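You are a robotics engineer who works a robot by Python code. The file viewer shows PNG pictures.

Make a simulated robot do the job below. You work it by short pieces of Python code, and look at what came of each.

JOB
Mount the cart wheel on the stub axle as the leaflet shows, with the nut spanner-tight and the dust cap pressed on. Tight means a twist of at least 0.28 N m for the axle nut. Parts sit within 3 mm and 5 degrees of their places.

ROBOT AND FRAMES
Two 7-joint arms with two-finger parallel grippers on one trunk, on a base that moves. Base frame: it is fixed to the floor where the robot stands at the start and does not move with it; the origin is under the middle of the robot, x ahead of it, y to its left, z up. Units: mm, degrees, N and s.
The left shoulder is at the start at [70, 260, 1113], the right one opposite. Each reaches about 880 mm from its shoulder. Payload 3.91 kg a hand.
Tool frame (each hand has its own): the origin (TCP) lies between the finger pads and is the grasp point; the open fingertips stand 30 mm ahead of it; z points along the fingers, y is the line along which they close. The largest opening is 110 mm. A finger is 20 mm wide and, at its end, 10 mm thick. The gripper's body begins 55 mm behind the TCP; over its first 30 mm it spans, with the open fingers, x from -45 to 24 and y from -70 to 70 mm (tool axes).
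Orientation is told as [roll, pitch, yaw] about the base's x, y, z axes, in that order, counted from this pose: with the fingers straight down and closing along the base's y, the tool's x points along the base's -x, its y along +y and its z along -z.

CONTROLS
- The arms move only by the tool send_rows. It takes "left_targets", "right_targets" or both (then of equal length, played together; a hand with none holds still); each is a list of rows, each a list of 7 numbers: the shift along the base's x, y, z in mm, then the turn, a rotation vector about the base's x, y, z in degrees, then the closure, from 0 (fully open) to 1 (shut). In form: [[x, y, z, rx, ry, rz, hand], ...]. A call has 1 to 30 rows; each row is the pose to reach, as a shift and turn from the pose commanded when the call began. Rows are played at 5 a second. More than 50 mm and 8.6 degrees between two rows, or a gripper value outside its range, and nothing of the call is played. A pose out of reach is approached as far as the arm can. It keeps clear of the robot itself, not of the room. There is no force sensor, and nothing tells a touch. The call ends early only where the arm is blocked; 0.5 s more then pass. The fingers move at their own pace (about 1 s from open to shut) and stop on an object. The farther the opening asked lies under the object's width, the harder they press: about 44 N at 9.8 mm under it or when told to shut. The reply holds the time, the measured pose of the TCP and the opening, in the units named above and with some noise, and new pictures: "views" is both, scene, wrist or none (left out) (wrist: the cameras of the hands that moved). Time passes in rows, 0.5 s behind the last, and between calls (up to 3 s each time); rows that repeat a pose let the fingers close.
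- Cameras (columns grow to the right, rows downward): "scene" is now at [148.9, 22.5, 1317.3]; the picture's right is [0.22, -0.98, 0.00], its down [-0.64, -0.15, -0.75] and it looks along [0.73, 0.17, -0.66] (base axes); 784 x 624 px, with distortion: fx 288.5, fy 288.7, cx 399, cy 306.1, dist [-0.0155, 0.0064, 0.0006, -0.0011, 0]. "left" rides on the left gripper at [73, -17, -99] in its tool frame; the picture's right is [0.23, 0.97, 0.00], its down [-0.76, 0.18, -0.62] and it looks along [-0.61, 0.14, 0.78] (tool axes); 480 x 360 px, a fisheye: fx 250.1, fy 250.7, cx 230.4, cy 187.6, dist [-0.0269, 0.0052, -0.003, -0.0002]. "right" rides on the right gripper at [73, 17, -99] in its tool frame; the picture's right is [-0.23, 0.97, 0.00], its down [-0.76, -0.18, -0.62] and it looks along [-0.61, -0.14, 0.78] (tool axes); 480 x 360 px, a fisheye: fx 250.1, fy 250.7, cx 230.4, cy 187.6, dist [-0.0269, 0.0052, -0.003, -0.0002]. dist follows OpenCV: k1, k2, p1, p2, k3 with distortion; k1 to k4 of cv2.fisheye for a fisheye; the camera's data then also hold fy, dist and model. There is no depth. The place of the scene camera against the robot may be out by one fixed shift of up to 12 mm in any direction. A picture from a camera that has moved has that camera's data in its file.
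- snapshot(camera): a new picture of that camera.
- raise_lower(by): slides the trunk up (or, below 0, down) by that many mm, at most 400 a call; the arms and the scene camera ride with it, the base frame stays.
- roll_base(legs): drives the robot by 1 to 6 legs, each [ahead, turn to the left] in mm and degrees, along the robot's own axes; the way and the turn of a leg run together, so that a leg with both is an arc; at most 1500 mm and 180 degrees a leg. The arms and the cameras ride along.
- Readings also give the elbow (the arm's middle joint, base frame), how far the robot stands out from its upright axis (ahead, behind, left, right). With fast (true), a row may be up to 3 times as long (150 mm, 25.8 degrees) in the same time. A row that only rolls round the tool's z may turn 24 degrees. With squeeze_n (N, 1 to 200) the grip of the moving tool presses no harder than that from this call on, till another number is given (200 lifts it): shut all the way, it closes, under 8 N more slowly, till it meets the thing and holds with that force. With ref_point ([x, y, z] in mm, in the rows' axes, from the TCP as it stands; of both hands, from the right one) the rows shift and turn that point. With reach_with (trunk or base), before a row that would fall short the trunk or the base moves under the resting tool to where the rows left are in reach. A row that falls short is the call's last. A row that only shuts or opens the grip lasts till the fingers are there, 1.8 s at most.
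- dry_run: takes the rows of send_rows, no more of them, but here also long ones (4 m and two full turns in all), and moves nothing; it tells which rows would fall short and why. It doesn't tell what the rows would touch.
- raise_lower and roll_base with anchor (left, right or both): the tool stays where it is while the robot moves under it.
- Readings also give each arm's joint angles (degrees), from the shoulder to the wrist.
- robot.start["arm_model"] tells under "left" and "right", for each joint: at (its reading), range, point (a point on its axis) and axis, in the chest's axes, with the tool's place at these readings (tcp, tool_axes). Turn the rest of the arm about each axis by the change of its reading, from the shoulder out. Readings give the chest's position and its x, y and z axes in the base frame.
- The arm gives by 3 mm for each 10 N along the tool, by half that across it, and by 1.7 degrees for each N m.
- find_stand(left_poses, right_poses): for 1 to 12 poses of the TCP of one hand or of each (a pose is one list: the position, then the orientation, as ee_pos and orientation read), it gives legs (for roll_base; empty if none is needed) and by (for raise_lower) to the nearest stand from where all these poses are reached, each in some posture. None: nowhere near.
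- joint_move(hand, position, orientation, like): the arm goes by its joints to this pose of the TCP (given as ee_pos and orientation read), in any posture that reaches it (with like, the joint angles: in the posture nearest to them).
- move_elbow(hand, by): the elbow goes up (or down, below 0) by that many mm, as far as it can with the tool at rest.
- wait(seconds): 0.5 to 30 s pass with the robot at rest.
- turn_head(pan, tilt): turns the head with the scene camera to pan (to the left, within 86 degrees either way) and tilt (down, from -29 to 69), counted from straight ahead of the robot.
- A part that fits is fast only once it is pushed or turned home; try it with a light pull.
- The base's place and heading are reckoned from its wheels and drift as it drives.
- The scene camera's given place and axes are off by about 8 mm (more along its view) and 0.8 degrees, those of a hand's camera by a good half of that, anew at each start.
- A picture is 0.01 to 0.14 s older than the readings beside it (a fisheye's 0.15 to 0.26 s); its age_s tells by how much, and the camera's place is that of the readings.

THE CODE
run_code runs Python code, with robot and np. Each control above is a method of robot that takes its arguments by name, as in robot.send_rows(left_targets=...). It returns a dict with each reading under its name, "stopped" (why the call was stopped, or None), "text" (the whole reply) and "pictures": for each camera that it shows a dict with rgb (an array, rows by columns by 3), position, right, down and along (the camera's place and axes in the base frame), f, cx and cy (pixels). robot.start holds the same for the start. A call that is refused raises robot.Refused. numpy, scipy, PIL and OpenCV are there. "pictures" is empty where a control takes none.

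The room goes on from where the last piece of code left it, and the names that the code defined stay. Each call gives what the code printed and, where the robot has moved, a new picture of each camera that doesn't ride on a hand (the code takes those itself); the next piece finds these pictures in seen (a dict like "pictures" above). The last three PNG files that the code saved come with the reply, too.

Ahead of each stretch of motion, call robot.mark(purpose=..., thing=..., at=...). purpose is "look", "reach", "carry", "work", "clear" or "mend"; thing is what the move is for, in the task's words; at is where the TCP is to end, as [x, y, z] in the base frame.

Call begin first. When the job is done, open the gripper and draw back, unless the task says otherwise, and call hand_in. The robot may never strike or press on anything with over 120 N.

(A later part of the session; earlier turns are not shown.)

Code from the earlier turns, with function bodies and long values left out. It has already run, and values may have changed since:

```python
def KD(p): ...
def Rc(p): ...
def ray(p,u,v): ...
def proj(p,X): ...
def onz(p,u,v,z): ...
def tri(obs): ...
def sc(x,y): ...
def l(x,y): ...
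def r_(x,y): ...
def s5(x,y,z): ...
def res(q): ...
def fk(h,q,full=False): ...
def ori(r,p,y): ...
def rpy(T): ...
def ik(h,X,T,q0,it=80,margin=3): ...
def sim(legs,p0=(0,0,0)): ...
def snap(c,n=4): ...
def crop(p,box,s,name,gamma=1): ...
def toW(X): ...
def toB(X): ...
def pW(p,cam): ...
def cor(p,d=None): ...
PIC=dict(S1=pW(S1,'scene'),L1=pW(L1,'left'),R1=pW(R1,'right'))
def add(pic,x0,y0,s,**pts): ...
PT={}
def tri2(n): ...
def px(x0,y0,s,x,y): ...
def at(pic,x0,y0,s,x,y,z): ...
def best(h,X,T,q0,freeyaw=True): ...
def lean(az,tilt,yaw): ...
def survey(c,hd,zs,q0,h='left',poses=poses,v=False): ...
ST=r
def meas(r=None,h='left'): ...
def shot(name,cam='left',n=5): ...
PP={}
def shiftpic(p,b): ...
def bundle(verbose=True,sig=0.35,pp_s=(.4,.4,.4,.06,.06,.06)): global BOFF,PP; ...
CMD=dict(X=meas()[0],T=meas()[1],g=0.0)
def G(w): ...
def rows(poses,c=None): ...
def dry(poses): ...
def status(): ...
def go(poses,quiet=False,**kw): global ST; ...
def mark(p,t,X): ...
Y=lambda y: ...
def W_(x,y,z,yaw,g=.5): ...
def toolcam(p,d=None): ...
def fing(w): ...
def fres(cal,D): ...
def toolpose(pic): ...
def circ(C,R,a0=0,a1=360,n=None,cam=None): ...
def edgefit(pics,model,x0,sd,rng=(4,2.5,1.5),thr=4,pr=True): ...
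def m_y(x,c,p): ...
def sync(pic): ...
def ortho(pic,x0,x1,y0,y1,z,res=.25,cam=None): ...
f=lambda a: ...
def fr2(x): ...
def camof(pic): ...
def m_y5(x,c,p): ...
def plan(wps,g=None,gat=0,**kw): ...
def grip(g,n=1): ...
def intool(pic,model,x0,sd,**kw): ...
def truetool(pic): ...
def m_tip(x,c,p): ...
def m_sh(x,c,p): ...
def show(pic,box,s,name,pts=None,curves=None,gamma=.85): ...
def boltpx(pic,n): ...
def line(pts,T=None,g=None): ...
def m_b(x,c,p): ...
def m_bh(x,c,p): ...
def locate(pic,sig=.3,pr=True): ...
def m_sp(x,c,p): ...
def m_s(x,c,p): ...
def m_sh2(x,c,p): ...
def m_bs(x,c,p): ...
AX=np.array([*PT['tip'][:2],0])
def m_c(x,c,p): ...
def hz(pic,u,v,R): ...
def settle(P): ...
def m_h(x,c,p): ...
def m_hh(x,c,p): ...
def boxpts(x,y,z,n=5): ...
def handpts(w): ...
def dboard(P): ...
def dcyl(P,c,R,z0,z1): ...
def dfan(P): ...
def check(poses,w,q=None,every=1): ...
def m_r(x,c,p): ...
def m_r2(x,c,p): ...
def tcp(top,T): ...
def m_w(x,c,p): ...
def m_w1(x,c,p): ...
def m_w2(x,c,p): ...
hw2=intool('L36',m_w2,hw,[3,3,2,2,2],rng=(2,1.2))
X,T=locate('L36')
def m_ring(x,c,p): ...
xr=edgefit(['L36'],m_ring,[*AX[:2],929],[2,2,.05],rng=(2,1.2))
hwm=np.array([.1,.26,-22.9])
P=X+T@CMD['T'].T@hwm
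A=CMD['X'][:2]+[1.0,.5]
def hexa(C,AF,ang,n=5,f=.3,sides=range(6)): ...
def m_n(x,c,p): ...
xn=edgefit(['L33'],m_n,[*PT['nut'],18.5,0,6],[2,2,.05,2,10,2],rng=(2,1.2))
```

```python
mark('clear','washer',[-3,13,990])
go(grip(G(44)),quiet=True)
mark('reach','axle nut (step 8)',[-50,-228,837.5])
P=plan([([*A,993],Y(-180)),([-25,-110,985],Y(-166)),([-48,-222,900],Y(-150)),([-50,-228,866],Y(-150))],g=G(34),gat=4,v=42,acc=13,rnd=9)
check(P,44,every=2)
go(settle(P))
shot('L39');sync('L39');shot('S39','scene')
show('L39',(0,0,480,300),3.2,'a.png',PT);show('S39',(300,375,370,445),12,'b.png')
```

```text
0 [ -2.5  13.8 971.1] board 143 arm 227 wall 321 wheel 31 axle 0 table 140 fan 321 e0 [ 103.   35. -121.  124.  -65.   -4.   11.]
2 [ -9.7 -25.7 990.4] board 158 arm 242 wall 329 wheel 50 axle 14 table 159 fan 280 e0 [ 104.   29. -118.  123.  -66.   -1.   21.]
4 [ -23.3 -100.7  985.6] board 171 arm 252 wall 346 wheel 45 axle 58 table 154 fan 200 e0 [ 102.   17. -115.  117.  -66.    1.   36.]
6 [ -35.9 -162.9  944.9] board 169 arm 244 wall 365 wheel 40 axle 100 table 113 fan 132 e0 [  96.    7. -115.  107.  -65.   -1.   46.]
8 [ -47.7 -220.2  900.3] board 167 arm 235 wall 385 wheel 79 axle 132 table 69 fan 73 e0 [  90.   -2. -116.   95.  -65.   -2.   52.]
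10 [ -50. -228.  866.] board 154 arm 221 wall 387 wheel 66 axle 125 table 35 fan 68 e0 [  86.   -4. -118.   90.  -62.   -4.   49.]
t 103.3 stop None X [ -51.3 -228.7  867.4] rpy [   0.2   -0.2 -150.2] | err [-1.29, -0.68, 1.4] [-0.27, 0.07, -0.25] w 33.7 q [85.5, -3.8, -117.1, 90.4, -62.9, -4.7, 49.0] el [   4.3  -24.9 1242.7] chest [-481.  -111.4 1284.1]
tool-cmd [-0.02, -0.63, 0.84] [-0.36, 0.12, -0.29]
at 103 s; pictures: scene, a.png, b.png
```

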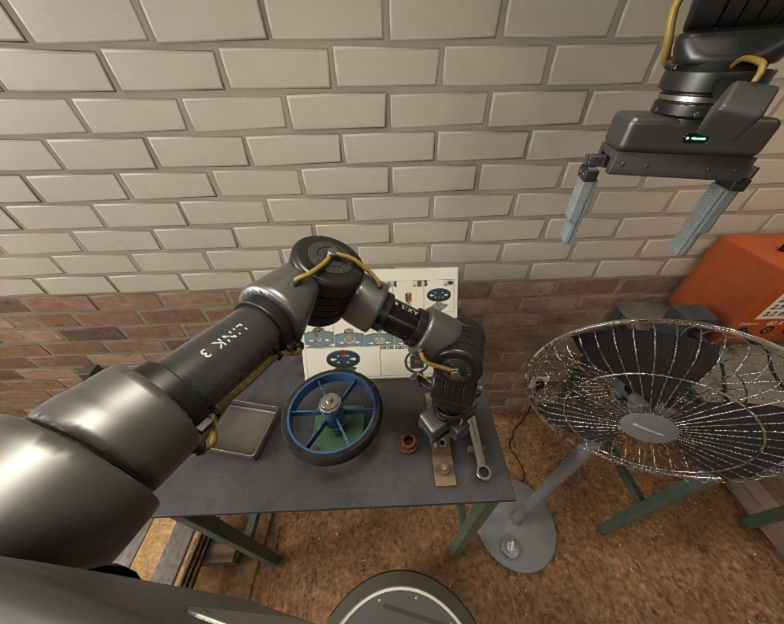

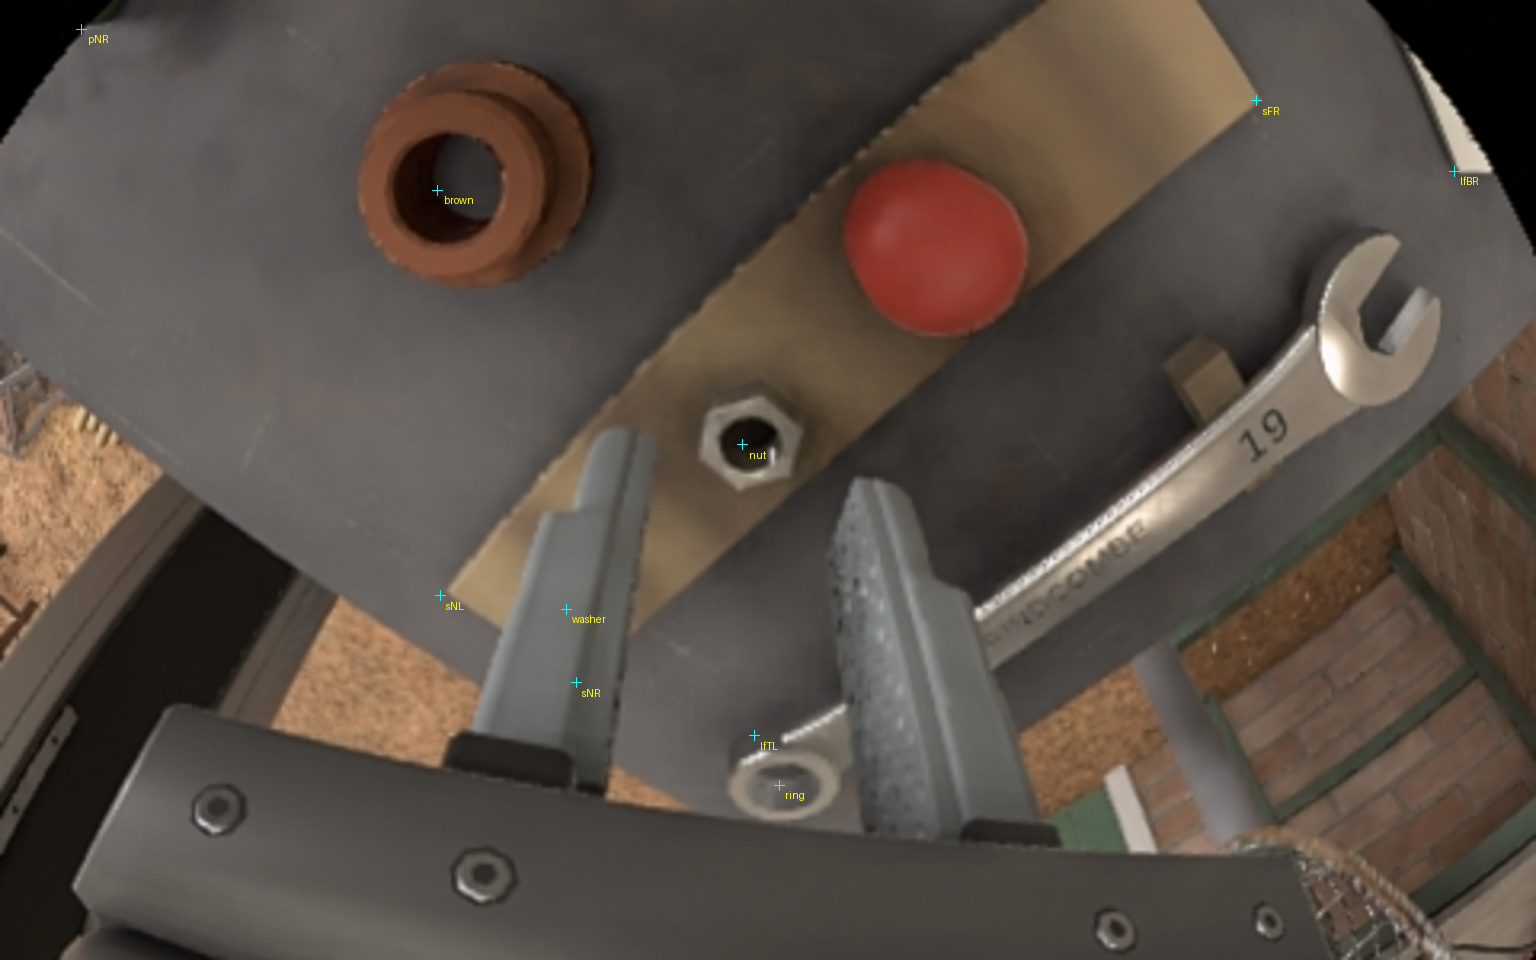

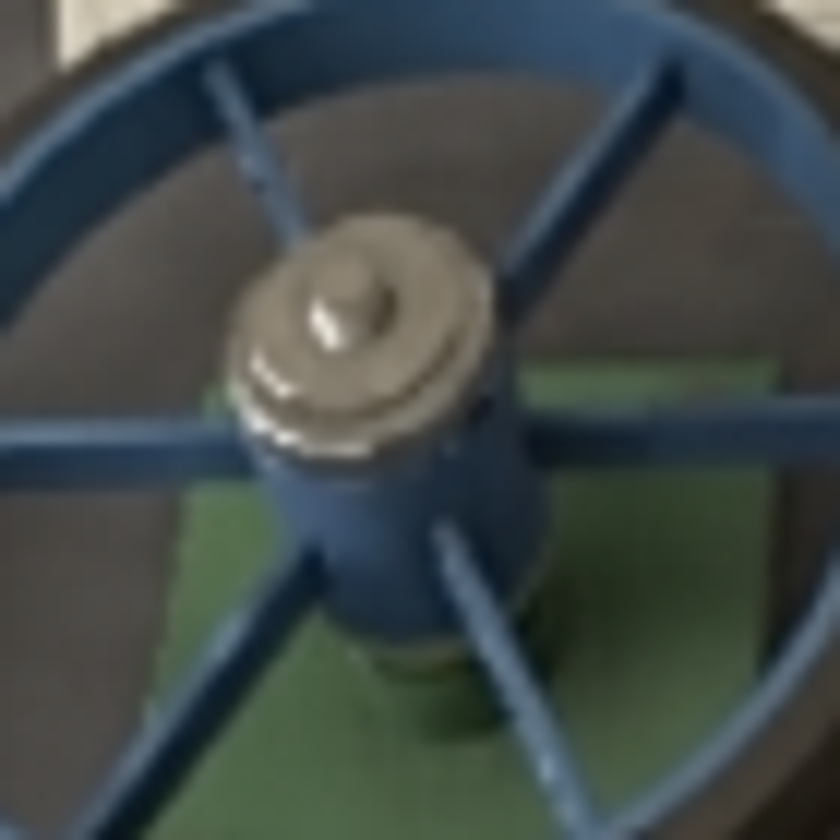

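```python
add('L39',0,0,3.2,brown=(447,188),nut=(749,443),sNL=(446,592),sFR=(1261,99),ring=(783,787))
X,T=locate('L39')
xn=edgefit(['L39'],m_n,[*PT['nut'],18.8,0,6.2],[2,2,1,.1,10,.1],rng=(2,1.2))
Xg=CMD['X']+np.r_[xn[:2]-X[:2],0];Xg[2]=838-1.3;print(Xg)
go(settle(plan([Xg],v=16,acc=5)))
shot('L40');sync('L40')
hn=intool('L40',m_n,[0,0,-22.6,18.8,0,6.2],[3,3,2,.1,10,.1],rng=(3,2,1.2))
show('_L40',(180,110,290,200),10,'a.png',curves=m_n(hn,camof('_L40'),0),gamma=.7)
```

```text
L39 res [-0.4, -0.2, 0.1, -0.1, -0.1, 0.5, -0.0, 0.6, 0.4, -0.9] tool [-51.09, -227.97, 867.2] [0.11, -0.23, -150.3] -cmd [-1.09, 0.03, 1.2]
fit [-49.88, -228.22, 816.04, 18.89, 0.27, 6.0] +- [0.35, 0.37, 0.98, 0.13, 1.53, 0.07] n 74 med 0.21
[ -48.8 -228.2  836.7]
t 104.5 stop None X [ -50.2 -230.1  836.8] rpy [   0.2   -0.2 -150.2] | err [-1.4, -1.82, 0.1] [-0.27, 0.07, -0.25] w 33.7 q [82.2, -4.5, -118.9, 86.4, -61.0, -6.0, 46.1] el [  -5.1  -32.  1218.7] chest [-481.  -111.1 1284. ]
tool-cmd [-1.48, -0.74, 1.14] [-0.42, 0.17, -0.39]
fit [0.23, 1.45, -20.36, 18.85, 0.78, 5.98] +- [0.46, 0.46, 1.01, 0.12, 1.49, 0.07] n 75 med 0.21
at 105 s; pictures: scene, a.png
```

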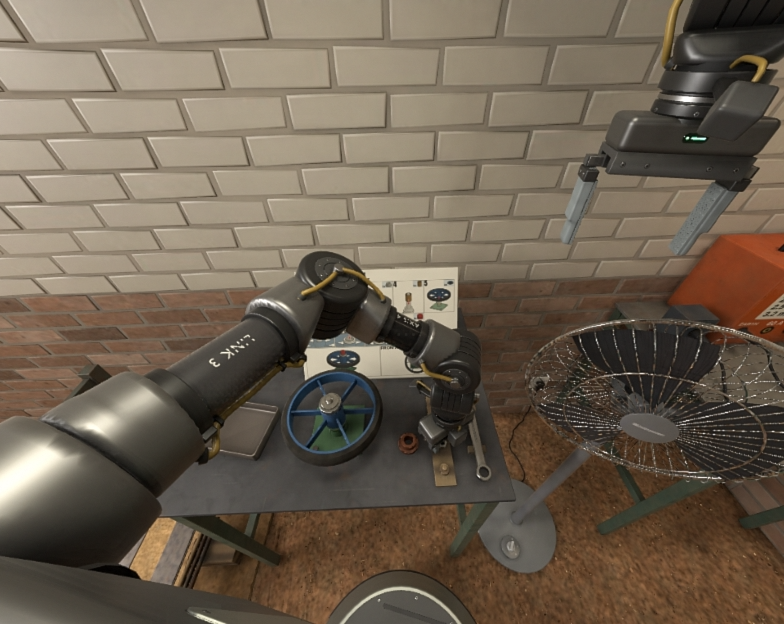

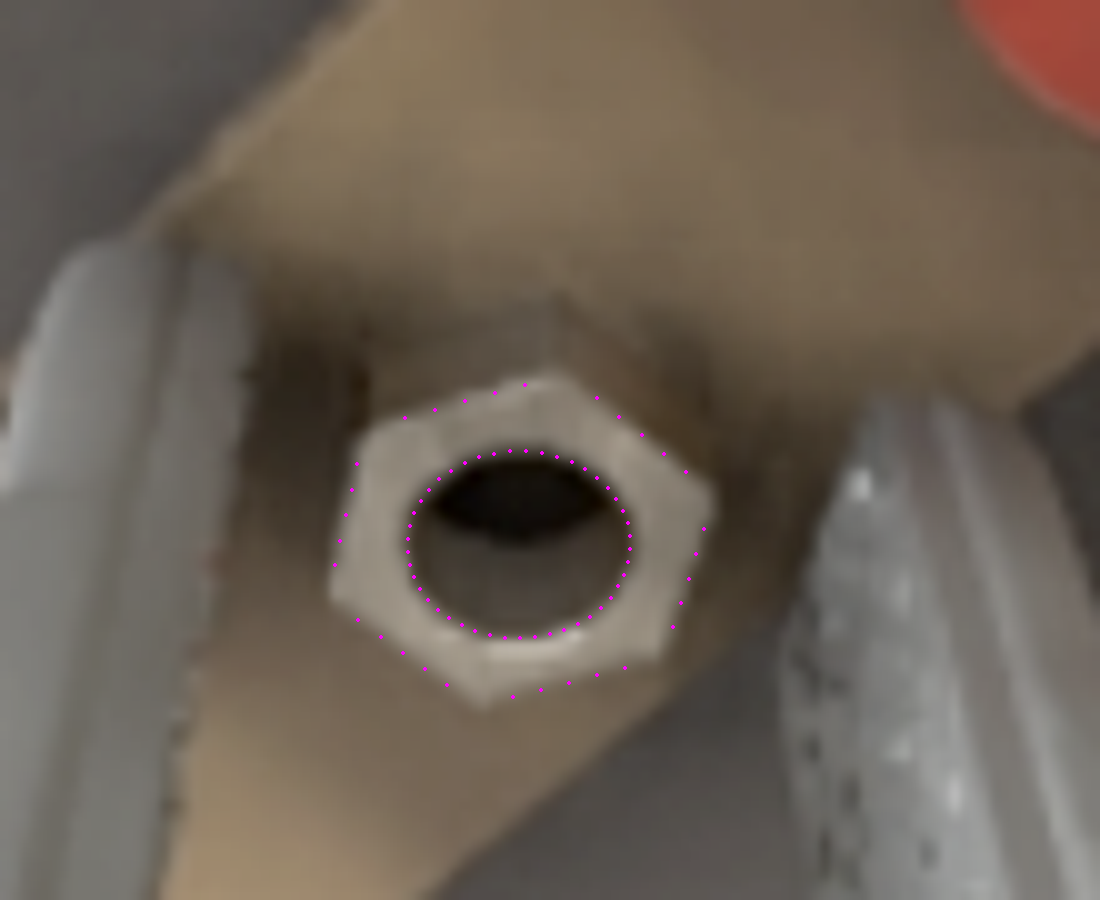

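```python
Xg=CMD['X']+[-.2,1.0,.2]
go(line([Xg])+line([Xg],g=1))
shot('L41');sync('L41')
def m_nh(x,c,p):
    a0=np.degrees(np.arctan2(CMD['T'][1,1],CMD['T'][0,1]))+x[4]
    return hexa(x[:3],x[3],a0,sides=[1,2,4,5])+[circ(x[:3],x[5])]
hn=intool('L41',m_nh,[0,0,-21.5,19,0,6.05],[3,3,2,.05,5,.05],rng=(3,2,1.2))
print(CMD['T'].T@hn[:3])
show('_L41',(180,110,290,200),10,'a.png',curves=m_nh(hn,camof('_L41'),0),gamma=.7)
```

```text
t 105.4 stop None X [ -49.6 -228.9  836.8] rpy [   0.2   -0.2 -150.2] | err [-0.62, -1.61, -0.1] [-0.27, 0.07, -0.25] w 18.1 q [82.2, -4.3, -118.9, 86.5, -60.9, -6.1, 46.1] el [  -0.4  -28.5 1217.2] chest [-480.9 -111.  1284. ]
tool-cmd [-1.1, -1.2, -0.12] [-0.31, 0.21, -0.25]
fit [-0.77, -0.28, -21.89, 18.99, 1.8, 6.06] +- [0.39, 0.39, 0.84, 0.05, 2.41, 0.04] n 63 med 0.31
[-0.8 -0.1 21.9]
at 105 s; pictures: scene, a.png
```

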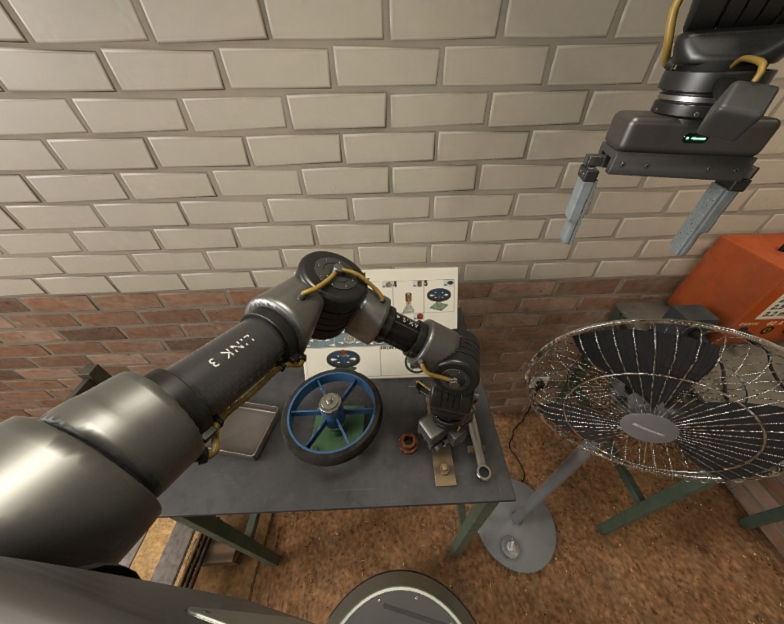

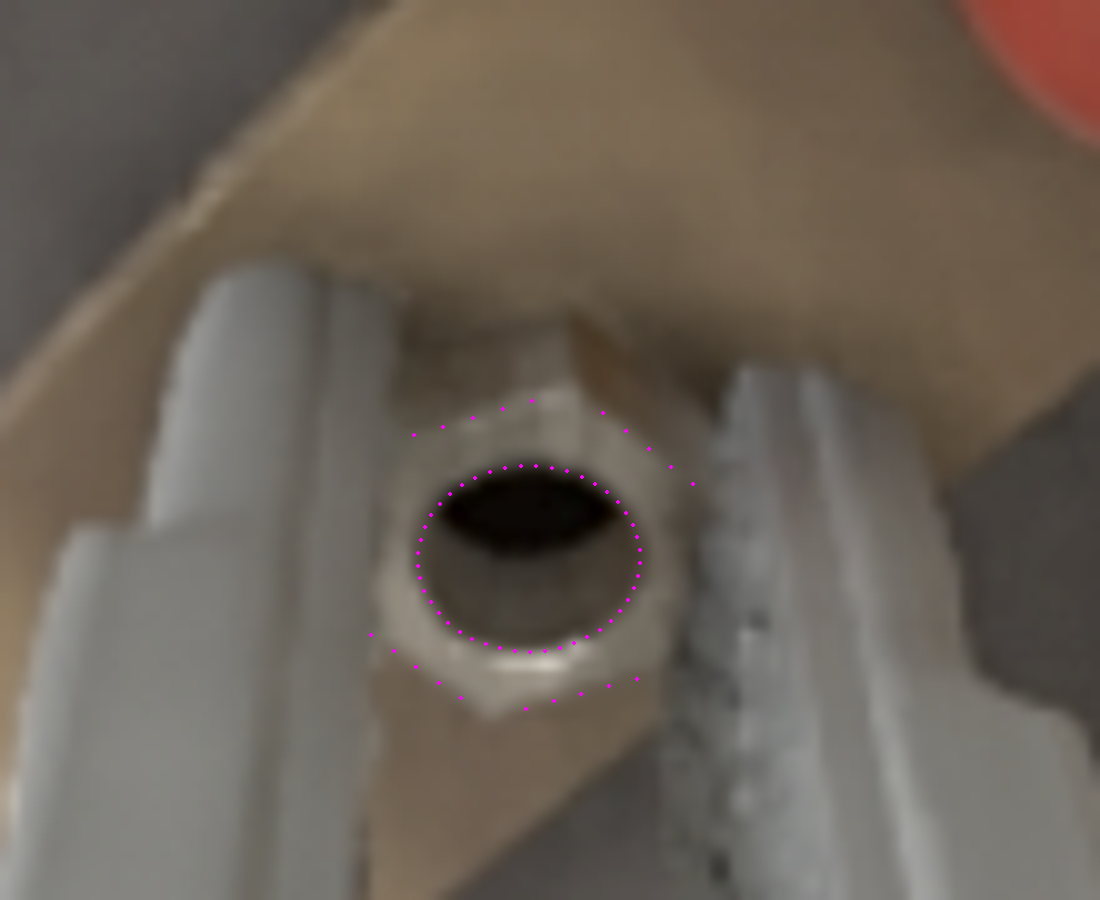

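```python
nut_t=np.array([-.5,-.2,21.4])
mark('carry','axle nut onto the thread',[-4,13,977])
P=plan([(Xg+[0,0,50],Y(-145)),([-30,-130,985],Y(-105)),([-6,0,994],Y(-35)),([-3.2,13.8,992],Y(-28)),([-3.2,13.8,980],Y(-28))],v=42,w=8.3,acc=12,rnd=6)
check(P,19,every=3);dry(P)
go(settle(P))
shot('L42');sync('L42');print([l for l in ST['text'].split('\n') if 'allow' in l])
hn2=intool('L42',m_nh,[*(CMD['T']@nut_t),19,0,6.05],[3,3,.05,.05,5,.05],rng=(2,1.2));print(CMD['T'].T@hn2[:3])
show('L42',(120,20,350,230),6.5,'a.png',PT,curves=[circ(AX+[0,0,929],22.85),circ(AX+[0,0,932],17.9)])
```

```text
0 [ -49.  -227.2  848.2] board 146 arm 212 wall 387 wheel 56 axle 118 table 17 fan 72 e0 [  83.   -4. -118.   88.  -62.   -6.   48.]
3 [ -43.5 -199.1  915.3] board 175 arm 238 wall 404 wheel 82 axle 109 table 84 fan 105 e0 [  89.    2. -111.   99.  -69.   -4.   68.]
6 [ -32.3 -142.   972.9] board 185 arm 254 wall 392 wheel 51 axle 112 table 141 fan 191 e0 [  95.   12. -106.  111.  -74.   -1.   94.]
9 [-23.6 -95.6 987.4] board 185 arm 253 wall 387 wheel 47 axle 74 table 156 fan 239 e0 [  96.   20. -105.  117.  -76.   -1.  115.]
12 [-15.6 -52.  990.4] board 171 arm 247 wall 369 wheel 50 axle 27 table 159 fan 256 e0 [  96.   27. -105.  121.  -77.   -2.  136.]
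15 [ -7.5  -8.4 993.4] board 168 arm 242 wall 365 wheel 53 axle 17 table 162 fan 292 e0 [  96.   34. -105.  124.  -78.   -2.  155.]
18 [ -3.2  13.8 980. ] board 164 arm 232 wall 368 wheel 40 axle 4 table 149 fan 316 e0 [  95.   38. -106.  124.  -77.   -4.  162.]
every row is in reach
t 109.7 stop None X [ -4.4  12.3 980.6] rpy [  0.1  -0.2 -28.1] | err [-1.23, -1.46, 0.6] [-0.01, -0.22, -0.15] w 18.0 q [100.3, 35.9, -114.9, 124.5, -69.8, -3.8, 163.2] el [  16.8  228.7 1330.4] chest [-478.6 -111.4 1284.8]
tool-cmd [-0.74, -1.2, 1.05] [-0.13, -0.32, -0.24]
["left joints allow a turn about the tool's z of: [330.0, -10.0]"]
fit [0.01, -0.22, -21.4, 19.01, 0.89, 6.2] +- [0.07, 0.08, 0.05, 0.05, 2.22, 0.05] n 51 med 0.29
[-0.1 -0.2 21.4]
at 110 s; pictures: scene, a.png
```

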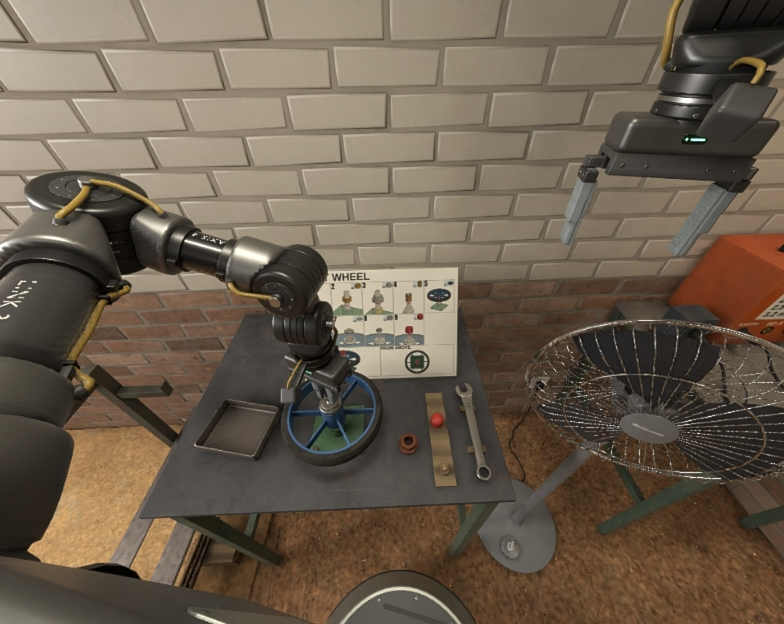

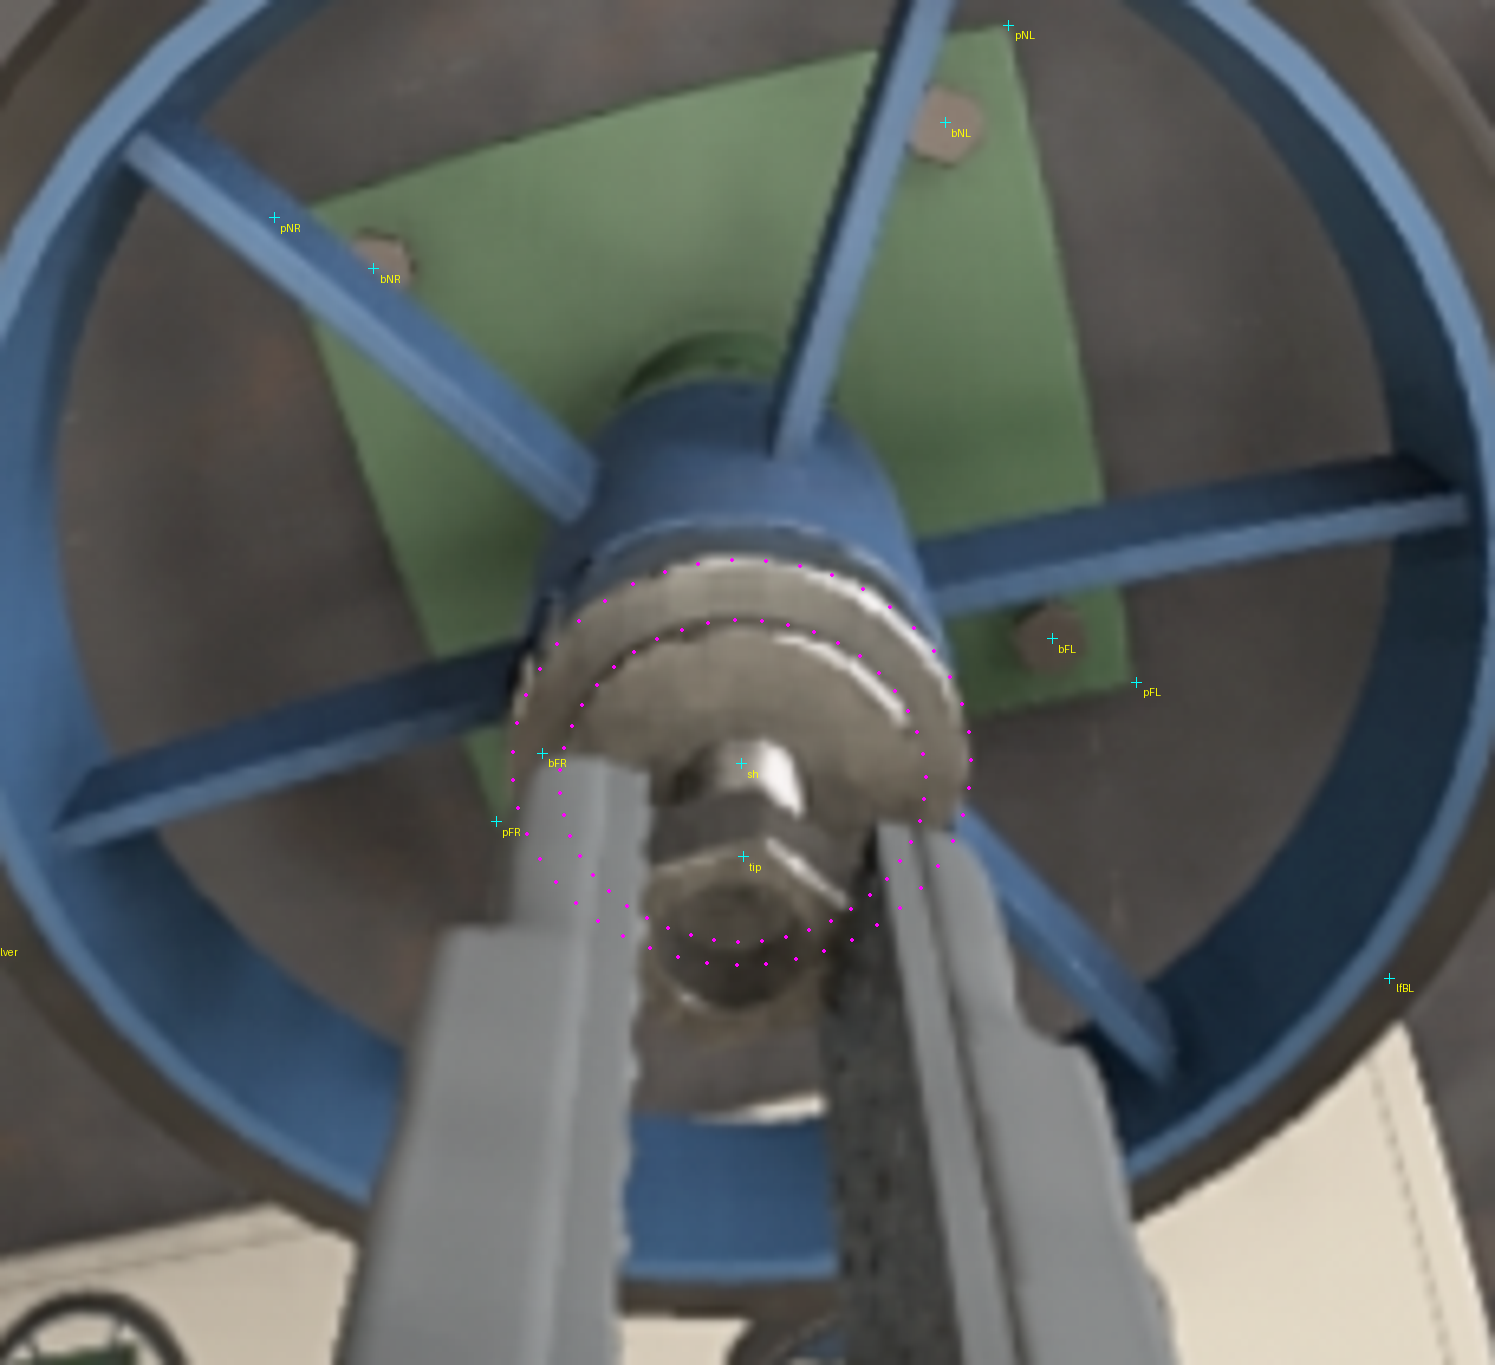

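```python
add('L42',120,20,6.5,bNL=(942,126),bFL=(1049,640),pNL=(1004,25),pFL=(1134,684))
X,T=locate('L42')
AX=np.array([*PT['tip'][:2],0])
def m_rim(x,c,p):
    cx,cy,zt,Ro,Ri,zb=x
    return [circ((cx,cy,zt),Ro,a,b,n=14,cam=c) for a,b in[(45,110),(-110,-45)]]+[circ((cx,cy,zt),Ri,a,b,n=14,cam=c) for a,b in[(45,110),(-110,-45)]]+[circ((cx,cy,zb),Ri,a,b,n=14,cam=c) for a,b in[(60,120),(-120,-60)]]
for x,y in [(0,275),(35,275),(53,520),(1392,480),(1460,330),(1490,330),(720,1115),(720,1262),(720,1284)]:
    print([round(float(np.hypot(*(onz(camof('L42'),*px(120,20,6.5,x,y),z)-AX)[:2])),1) for z in (872,876,904,908)])
xrim=edgefit(['L42','L36','L29','L30','L31'],m_rim,[*AX[:2],907,92,88,874],[1,1,4,3,3,4],rng=(3,2,1.2))
show('L42',(80,0,400,260),4.5,'a.png',curves=m_rim(xrim,camof('L42'),0))
show('L31',(80,0,400,260),4.5,'b.png',curves=m_rim(xrim,camof('L31'),0))
P=X+T@np.array([-.3,-.2,31.3]);print('nut bottom',P,PT['tip']-P)
```

```text
L42 res [-0.1, -0.2, -0.0, 0.1, 0.1, 0.2, -0.1, -0.1] tool [-4.04, 13.16, 980.85] [0.06, -0.32, -28.27] -cmd [-0.84, -0.64, 0.85]
[104.7, 103.3, 94.3, 93.1]
[99.9, 98.7, 90.5, 89.4]
[91.6, 90.1, 79.9, 78.6]
[90.5, 88.9, 79.0, 77.7]
[103.6, 102.0, 92.1, 90.7]
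[108.0, 106.3, 95.6, 94.2]
[90.7, 87.4, 64.3, 61.0]
[123.6, 119.7, 92.0, 88.0]
[129.1, 125.0, 96.6, 92.5]
fit [-4.46, 12.86, 906.32, 94.0, 89.75, 874.91] +- [0.04, 0.04, 0.25, 0.13, 0.12, 0.28] n 301 med 0.22
nut bottom [ -3.7  12.8 949.6] [-0.4  0.5 -3.6]
at 110 s; pictures: a.png, b.png
```

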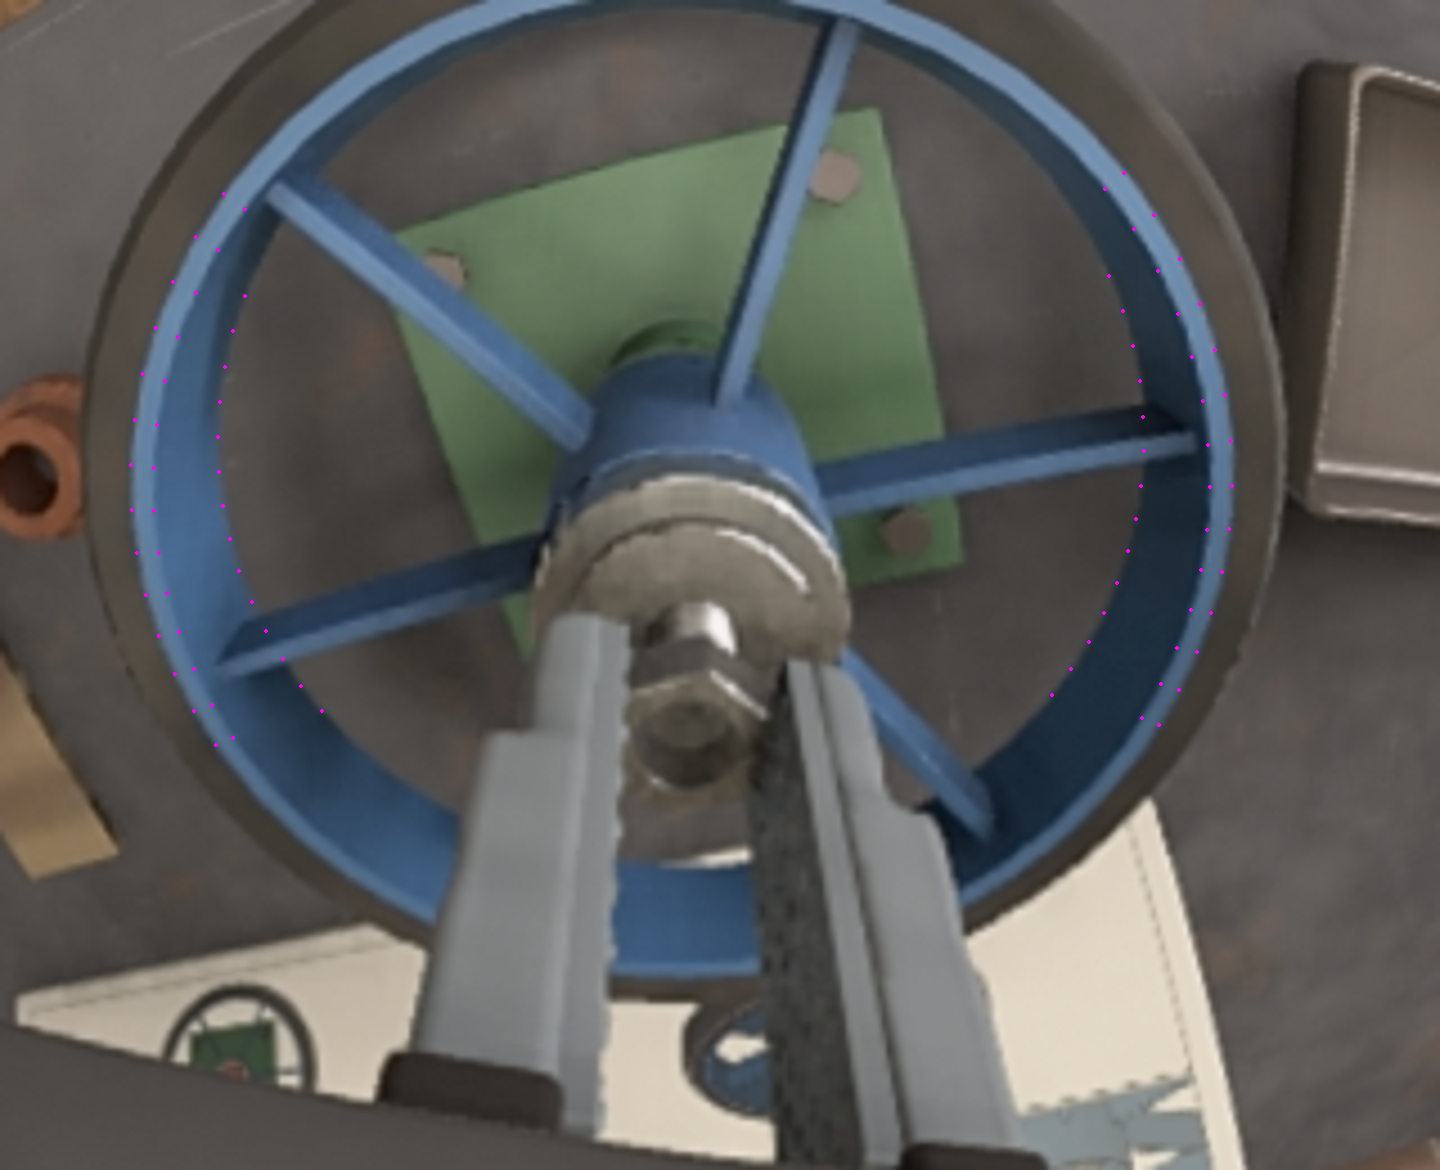

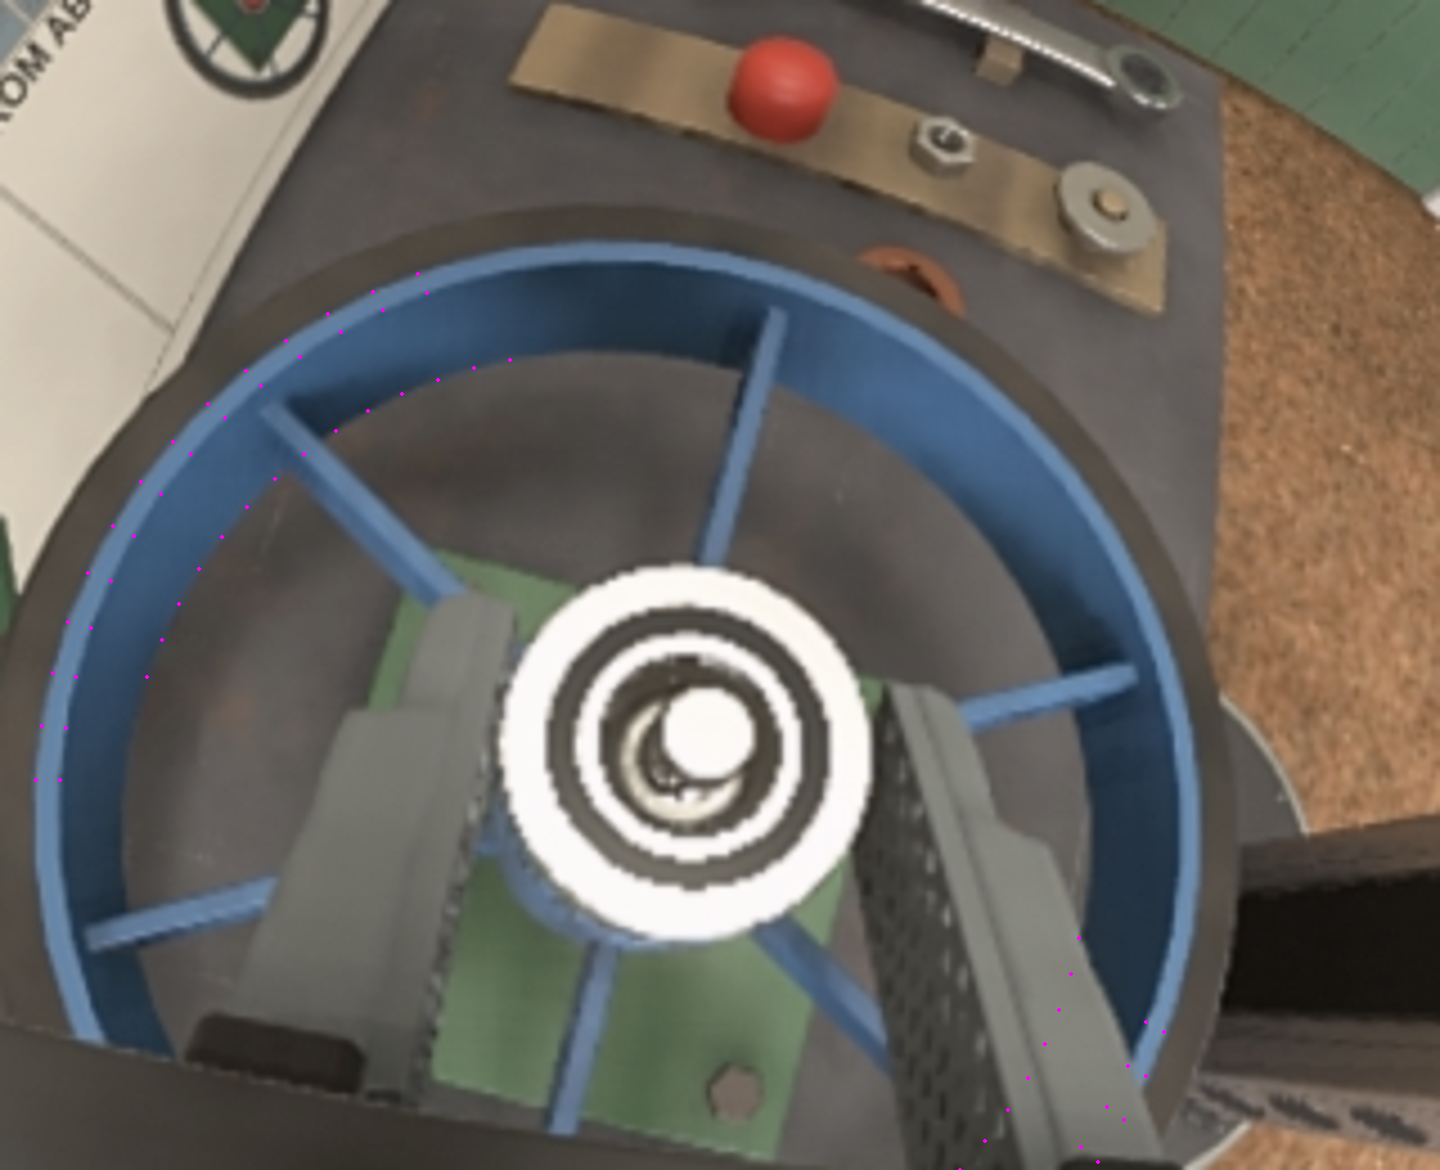

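```python
RIM=np.array([-4.35,13.0,906.3])
def m_rim3(x,c,p):
    o=[(18,140),(-135,-18)]
    return [circ(x,94.0,a,b,n=24,cam=c) for a,b in o]+[circ(x,89.75,a,b,n=24,cam=c) for a,b in o]+[circ(x-[0,0,31.4],89.75,a,b,n=20,cam=c) for a,b in[(50,140),(-135,-50)]]
def where(pic,pr=True):
    """tool place from the wheel's rim"""
    PP.pop(pic,None);X,T=truetool(pic)
    x=edgefit([pic],m_rim3,RIM,[4,4,4],rng=(4,2.5,1.2),pr=False)
    d=RIM-x;PP[pic]=np.r_[Rc(PIC[pic]).T@d,0,0,0];X,T=truetool(pic)
    if pr:print(pic,'tool',np.round(X,2).tolist(),np.round(rpy(T),2).tolist(),'-cmd',np.round(X-CMD['X'],2).tolist())
    return X,T
k=PP['L42'].copy();where('L42');PP['L42']=k
A=CMD['X'][:2]+[-.4,.4]
go(settle(line([[*A,z] for z in [978.5,977,975,973]])))
shot('L43');X,T=where('L43')
hn3=intool('L43',m_nh,hn2,[3,3,.05,.05,5,.05],rng=(2,1.2));print(CMD['T'].T@hn3[:3])
show('L43',(180,100,290,200),10,'a.png',gamma=.7)
```

```text
L42 tool [-3.9, 13.12, 980.8] [0.04, -0.34, -28.24] -cmd [-0.7, -0.68, 0.8]
t 111.0 stop None X [ -4.6  12.8 973.7] rpy [  0.1  -0.1 -28.1] | err [-1.02, -1.39, 0.7] [0.04, -0.14, -0.15] w 18.0 q [99.4, 35.8, -115.2, 124.2, -69.5, -4.7, 162.7] el [  16.3  230.5 1324.7] chest [-479.  -111.3 1284.8]
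L43 tool [-4.36, 13.6, 973.47] [0.1, -0.35, -28.3] -cmd [-0.76, -0.6, 0.47]
fit [0.12, -0.33, -21.39, 19.04, 2.48, 6.09] +- [0.06, 0.07, 0.05, 0.06, 2.34, 0.05] n 55 med 0.21
[-0.3 -0.2 21.4]
at 111 s; pictures: scene, a.png
```

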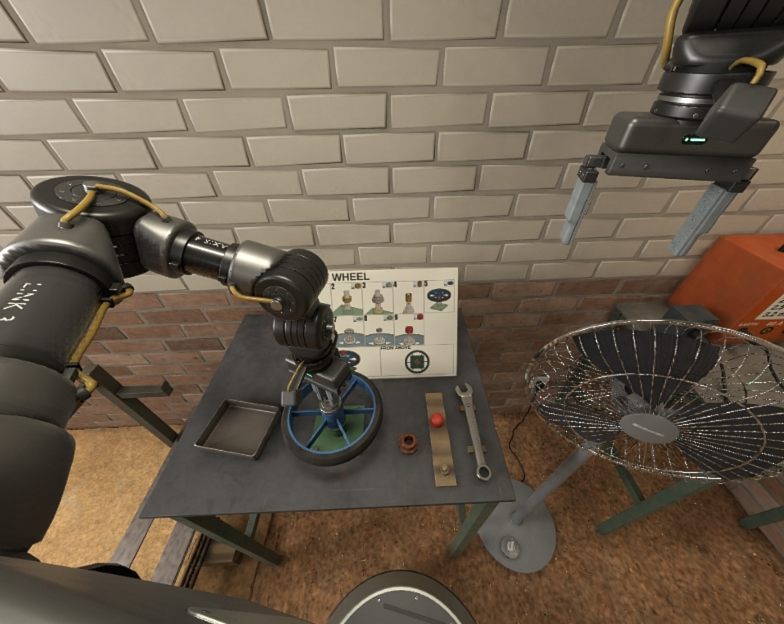

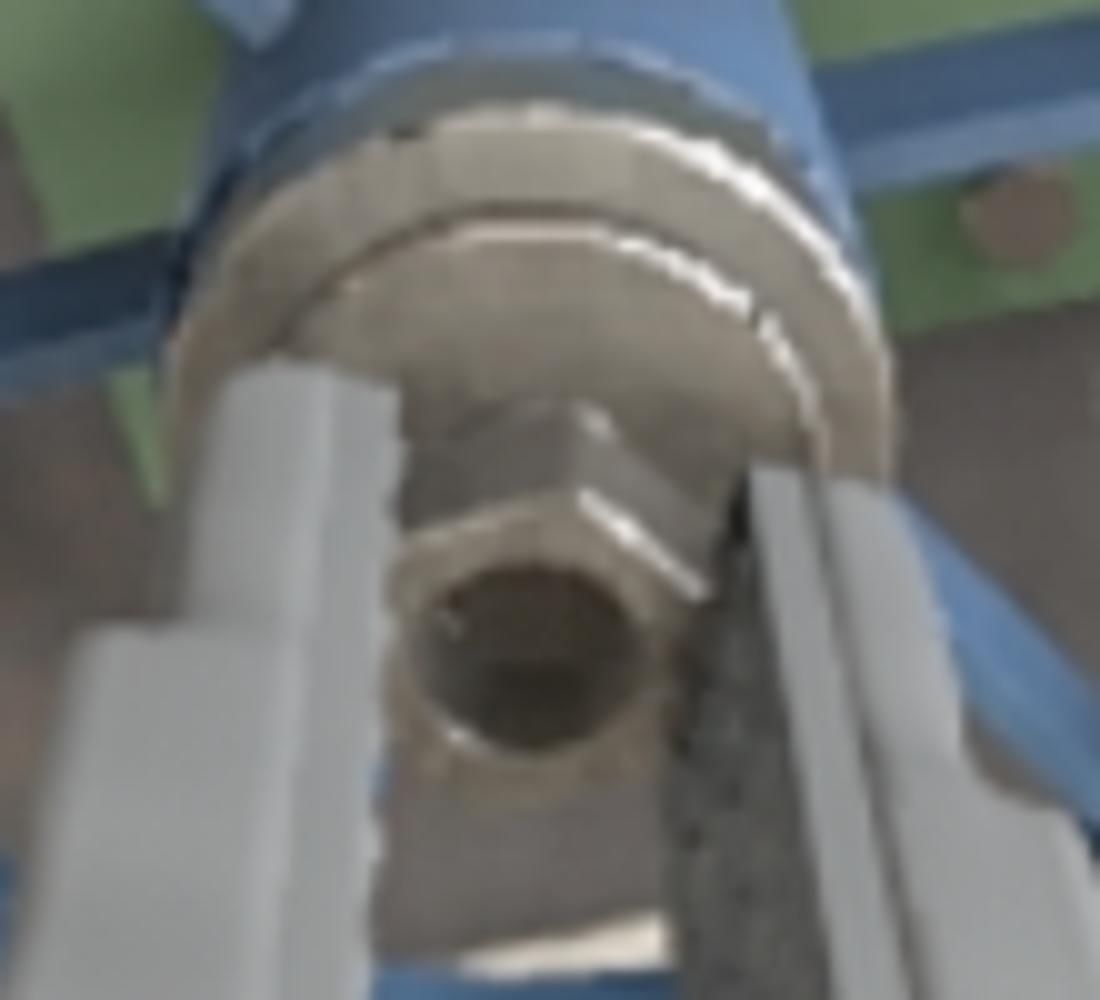

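```python
go(settle(line([[*A,z] for z in [971,969]])))
shot('L44');X,T=where('L44')
hn3=intool('L44',m_nh,hn2,[3,3,.05,.05,5,.05],rng=(2,1.2));print(CMD['T'].T@hn3[:3])
show('L44',(180,100,290,200),8,'a.png',gamma=.7)
def roll(deg,step=24):
    n=int(np.ceil(abs(deg)/step))+1;w=np.ones(n);w[0]=w[-1]=.5;a=np.cumsum(w)/w.sum()*deg;return a
for test in [[0,0,0,0,0,-23.5,1],[0,0,-.15,0,0,-23.5,1]]:
    try: print(robot.dry_run(left_targets=[test])['text'])
    except Exception as e: print(e)
```

```text
t 111.9 stop None X [ -4.8  14.3 971.3] rpy [  0.2  -0.1 -28.1] | err [-1.22, 0.15, 2.3] [0.13, -0.18, -0.15] w 18.0 q [99.1, 35.8, -115.3, 124.0, -69.5, -5.0, 162.6] el [  19.2  228.4 1323.5] chest [-480.8 -110.7 1285. ]
L44 tool [-4.41, 14.05, 971.5] [0.18, -0.26, -28.29] -cmd [-0.81, -0.15, 2.5]
fit [-0.02, -0.2, -21.4, 19.03, 1.94, 6.13] +- [0.06, 0.06, 0.05, 0.05, 2.29, 0.04] n 54 med 0.17
[-0.1 -0.2 21.4]
every row is in reach
every row is in reach
at 112 s; pictures: scene, a.png
```

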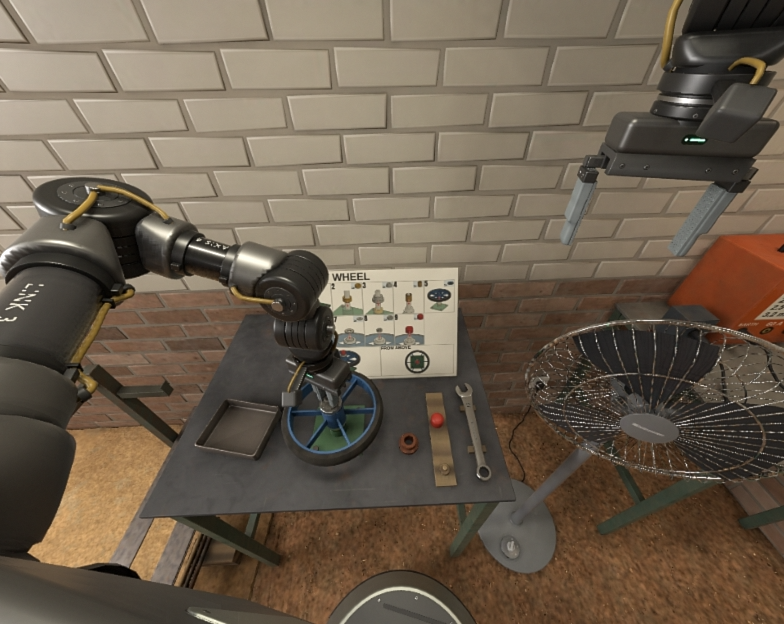

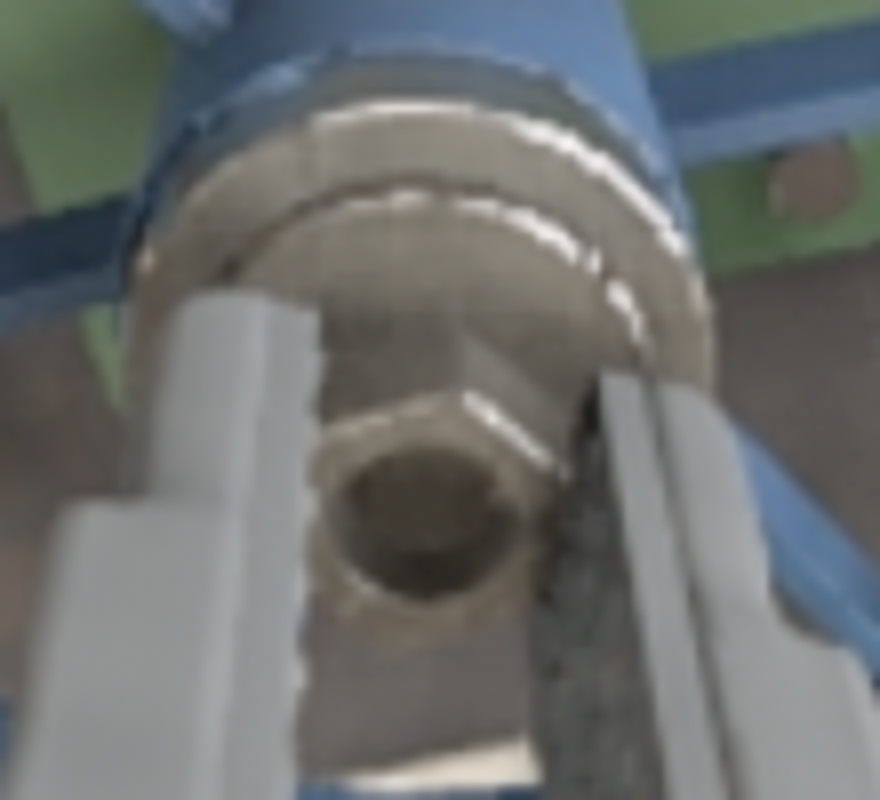

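```python
YAW=-28.
def rollrows(deg,dz=0,step=23,pre=(),post=()):
    a=roll(deg,step);return [[0,0,float(dz*k/deg),0,0,float(k),CMD['g']] for k in a]
def spin(deg,dz=0,step=23,hold=1,quiet=False):
    global ST,YAW
    R=rollrows(deg,dz,step);R+=[R[-1]]*hold
    ST=robot.send_rows(left_targets=R,views='none')
    YAW+=deg;CMD['X']=CMD['X']+[0,0,dz];CMD['T']=Y(YAW)
    if ST['stopped']:print(ST['text']);raise RuntimeError('stopped')
    if not quiet:status()
mark('work','screw the axle nut down',[*A,967])
try: spin(-300,-1.5,step=19,hold=2)
except robot.Refused as e: print('refused',e)
shot('L45');X,T=where('L45')
hn3=intool('L45',m_nh,[*(CMD['T']@nut_t),19,0,6.1],[3,3,.05,.05,5,.05],rng=(2,1.2));print(CMD['T'].T@hn3[:3])
show('L45',(180,100,290,200),8,'a.png',gamma=.7)
```

```text
t 115.8 stop None X [ -5.   12.7 970.9] rpy [-0.1 -0.2 31.9] | err [-1.39, -1.55, 3.4] [0.02, -0.22, -0.15] w 18.0 q [105.2, 32.6, -126.0, 124.1, -60.0, -4.3, -136.7] el [  19.9  211.9 1355.6] chest [-479.9 -110.9 1285. ]
L45 tool [-4.53, 13.85, 970.0] [-0.17, -0.17, 31.84] -cmd [-0.93, -0.35, 2.5]
fit [0.28, -0.06, -21.4, 18.99, 1.37, 6.13] +- [0.06, 0.06, 0.05, 0.05, 1.92, 0.04] n 57 med 0.18
[-0.2 -0.2 21.4]
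at 116 s; pictures: scene, a.png
```

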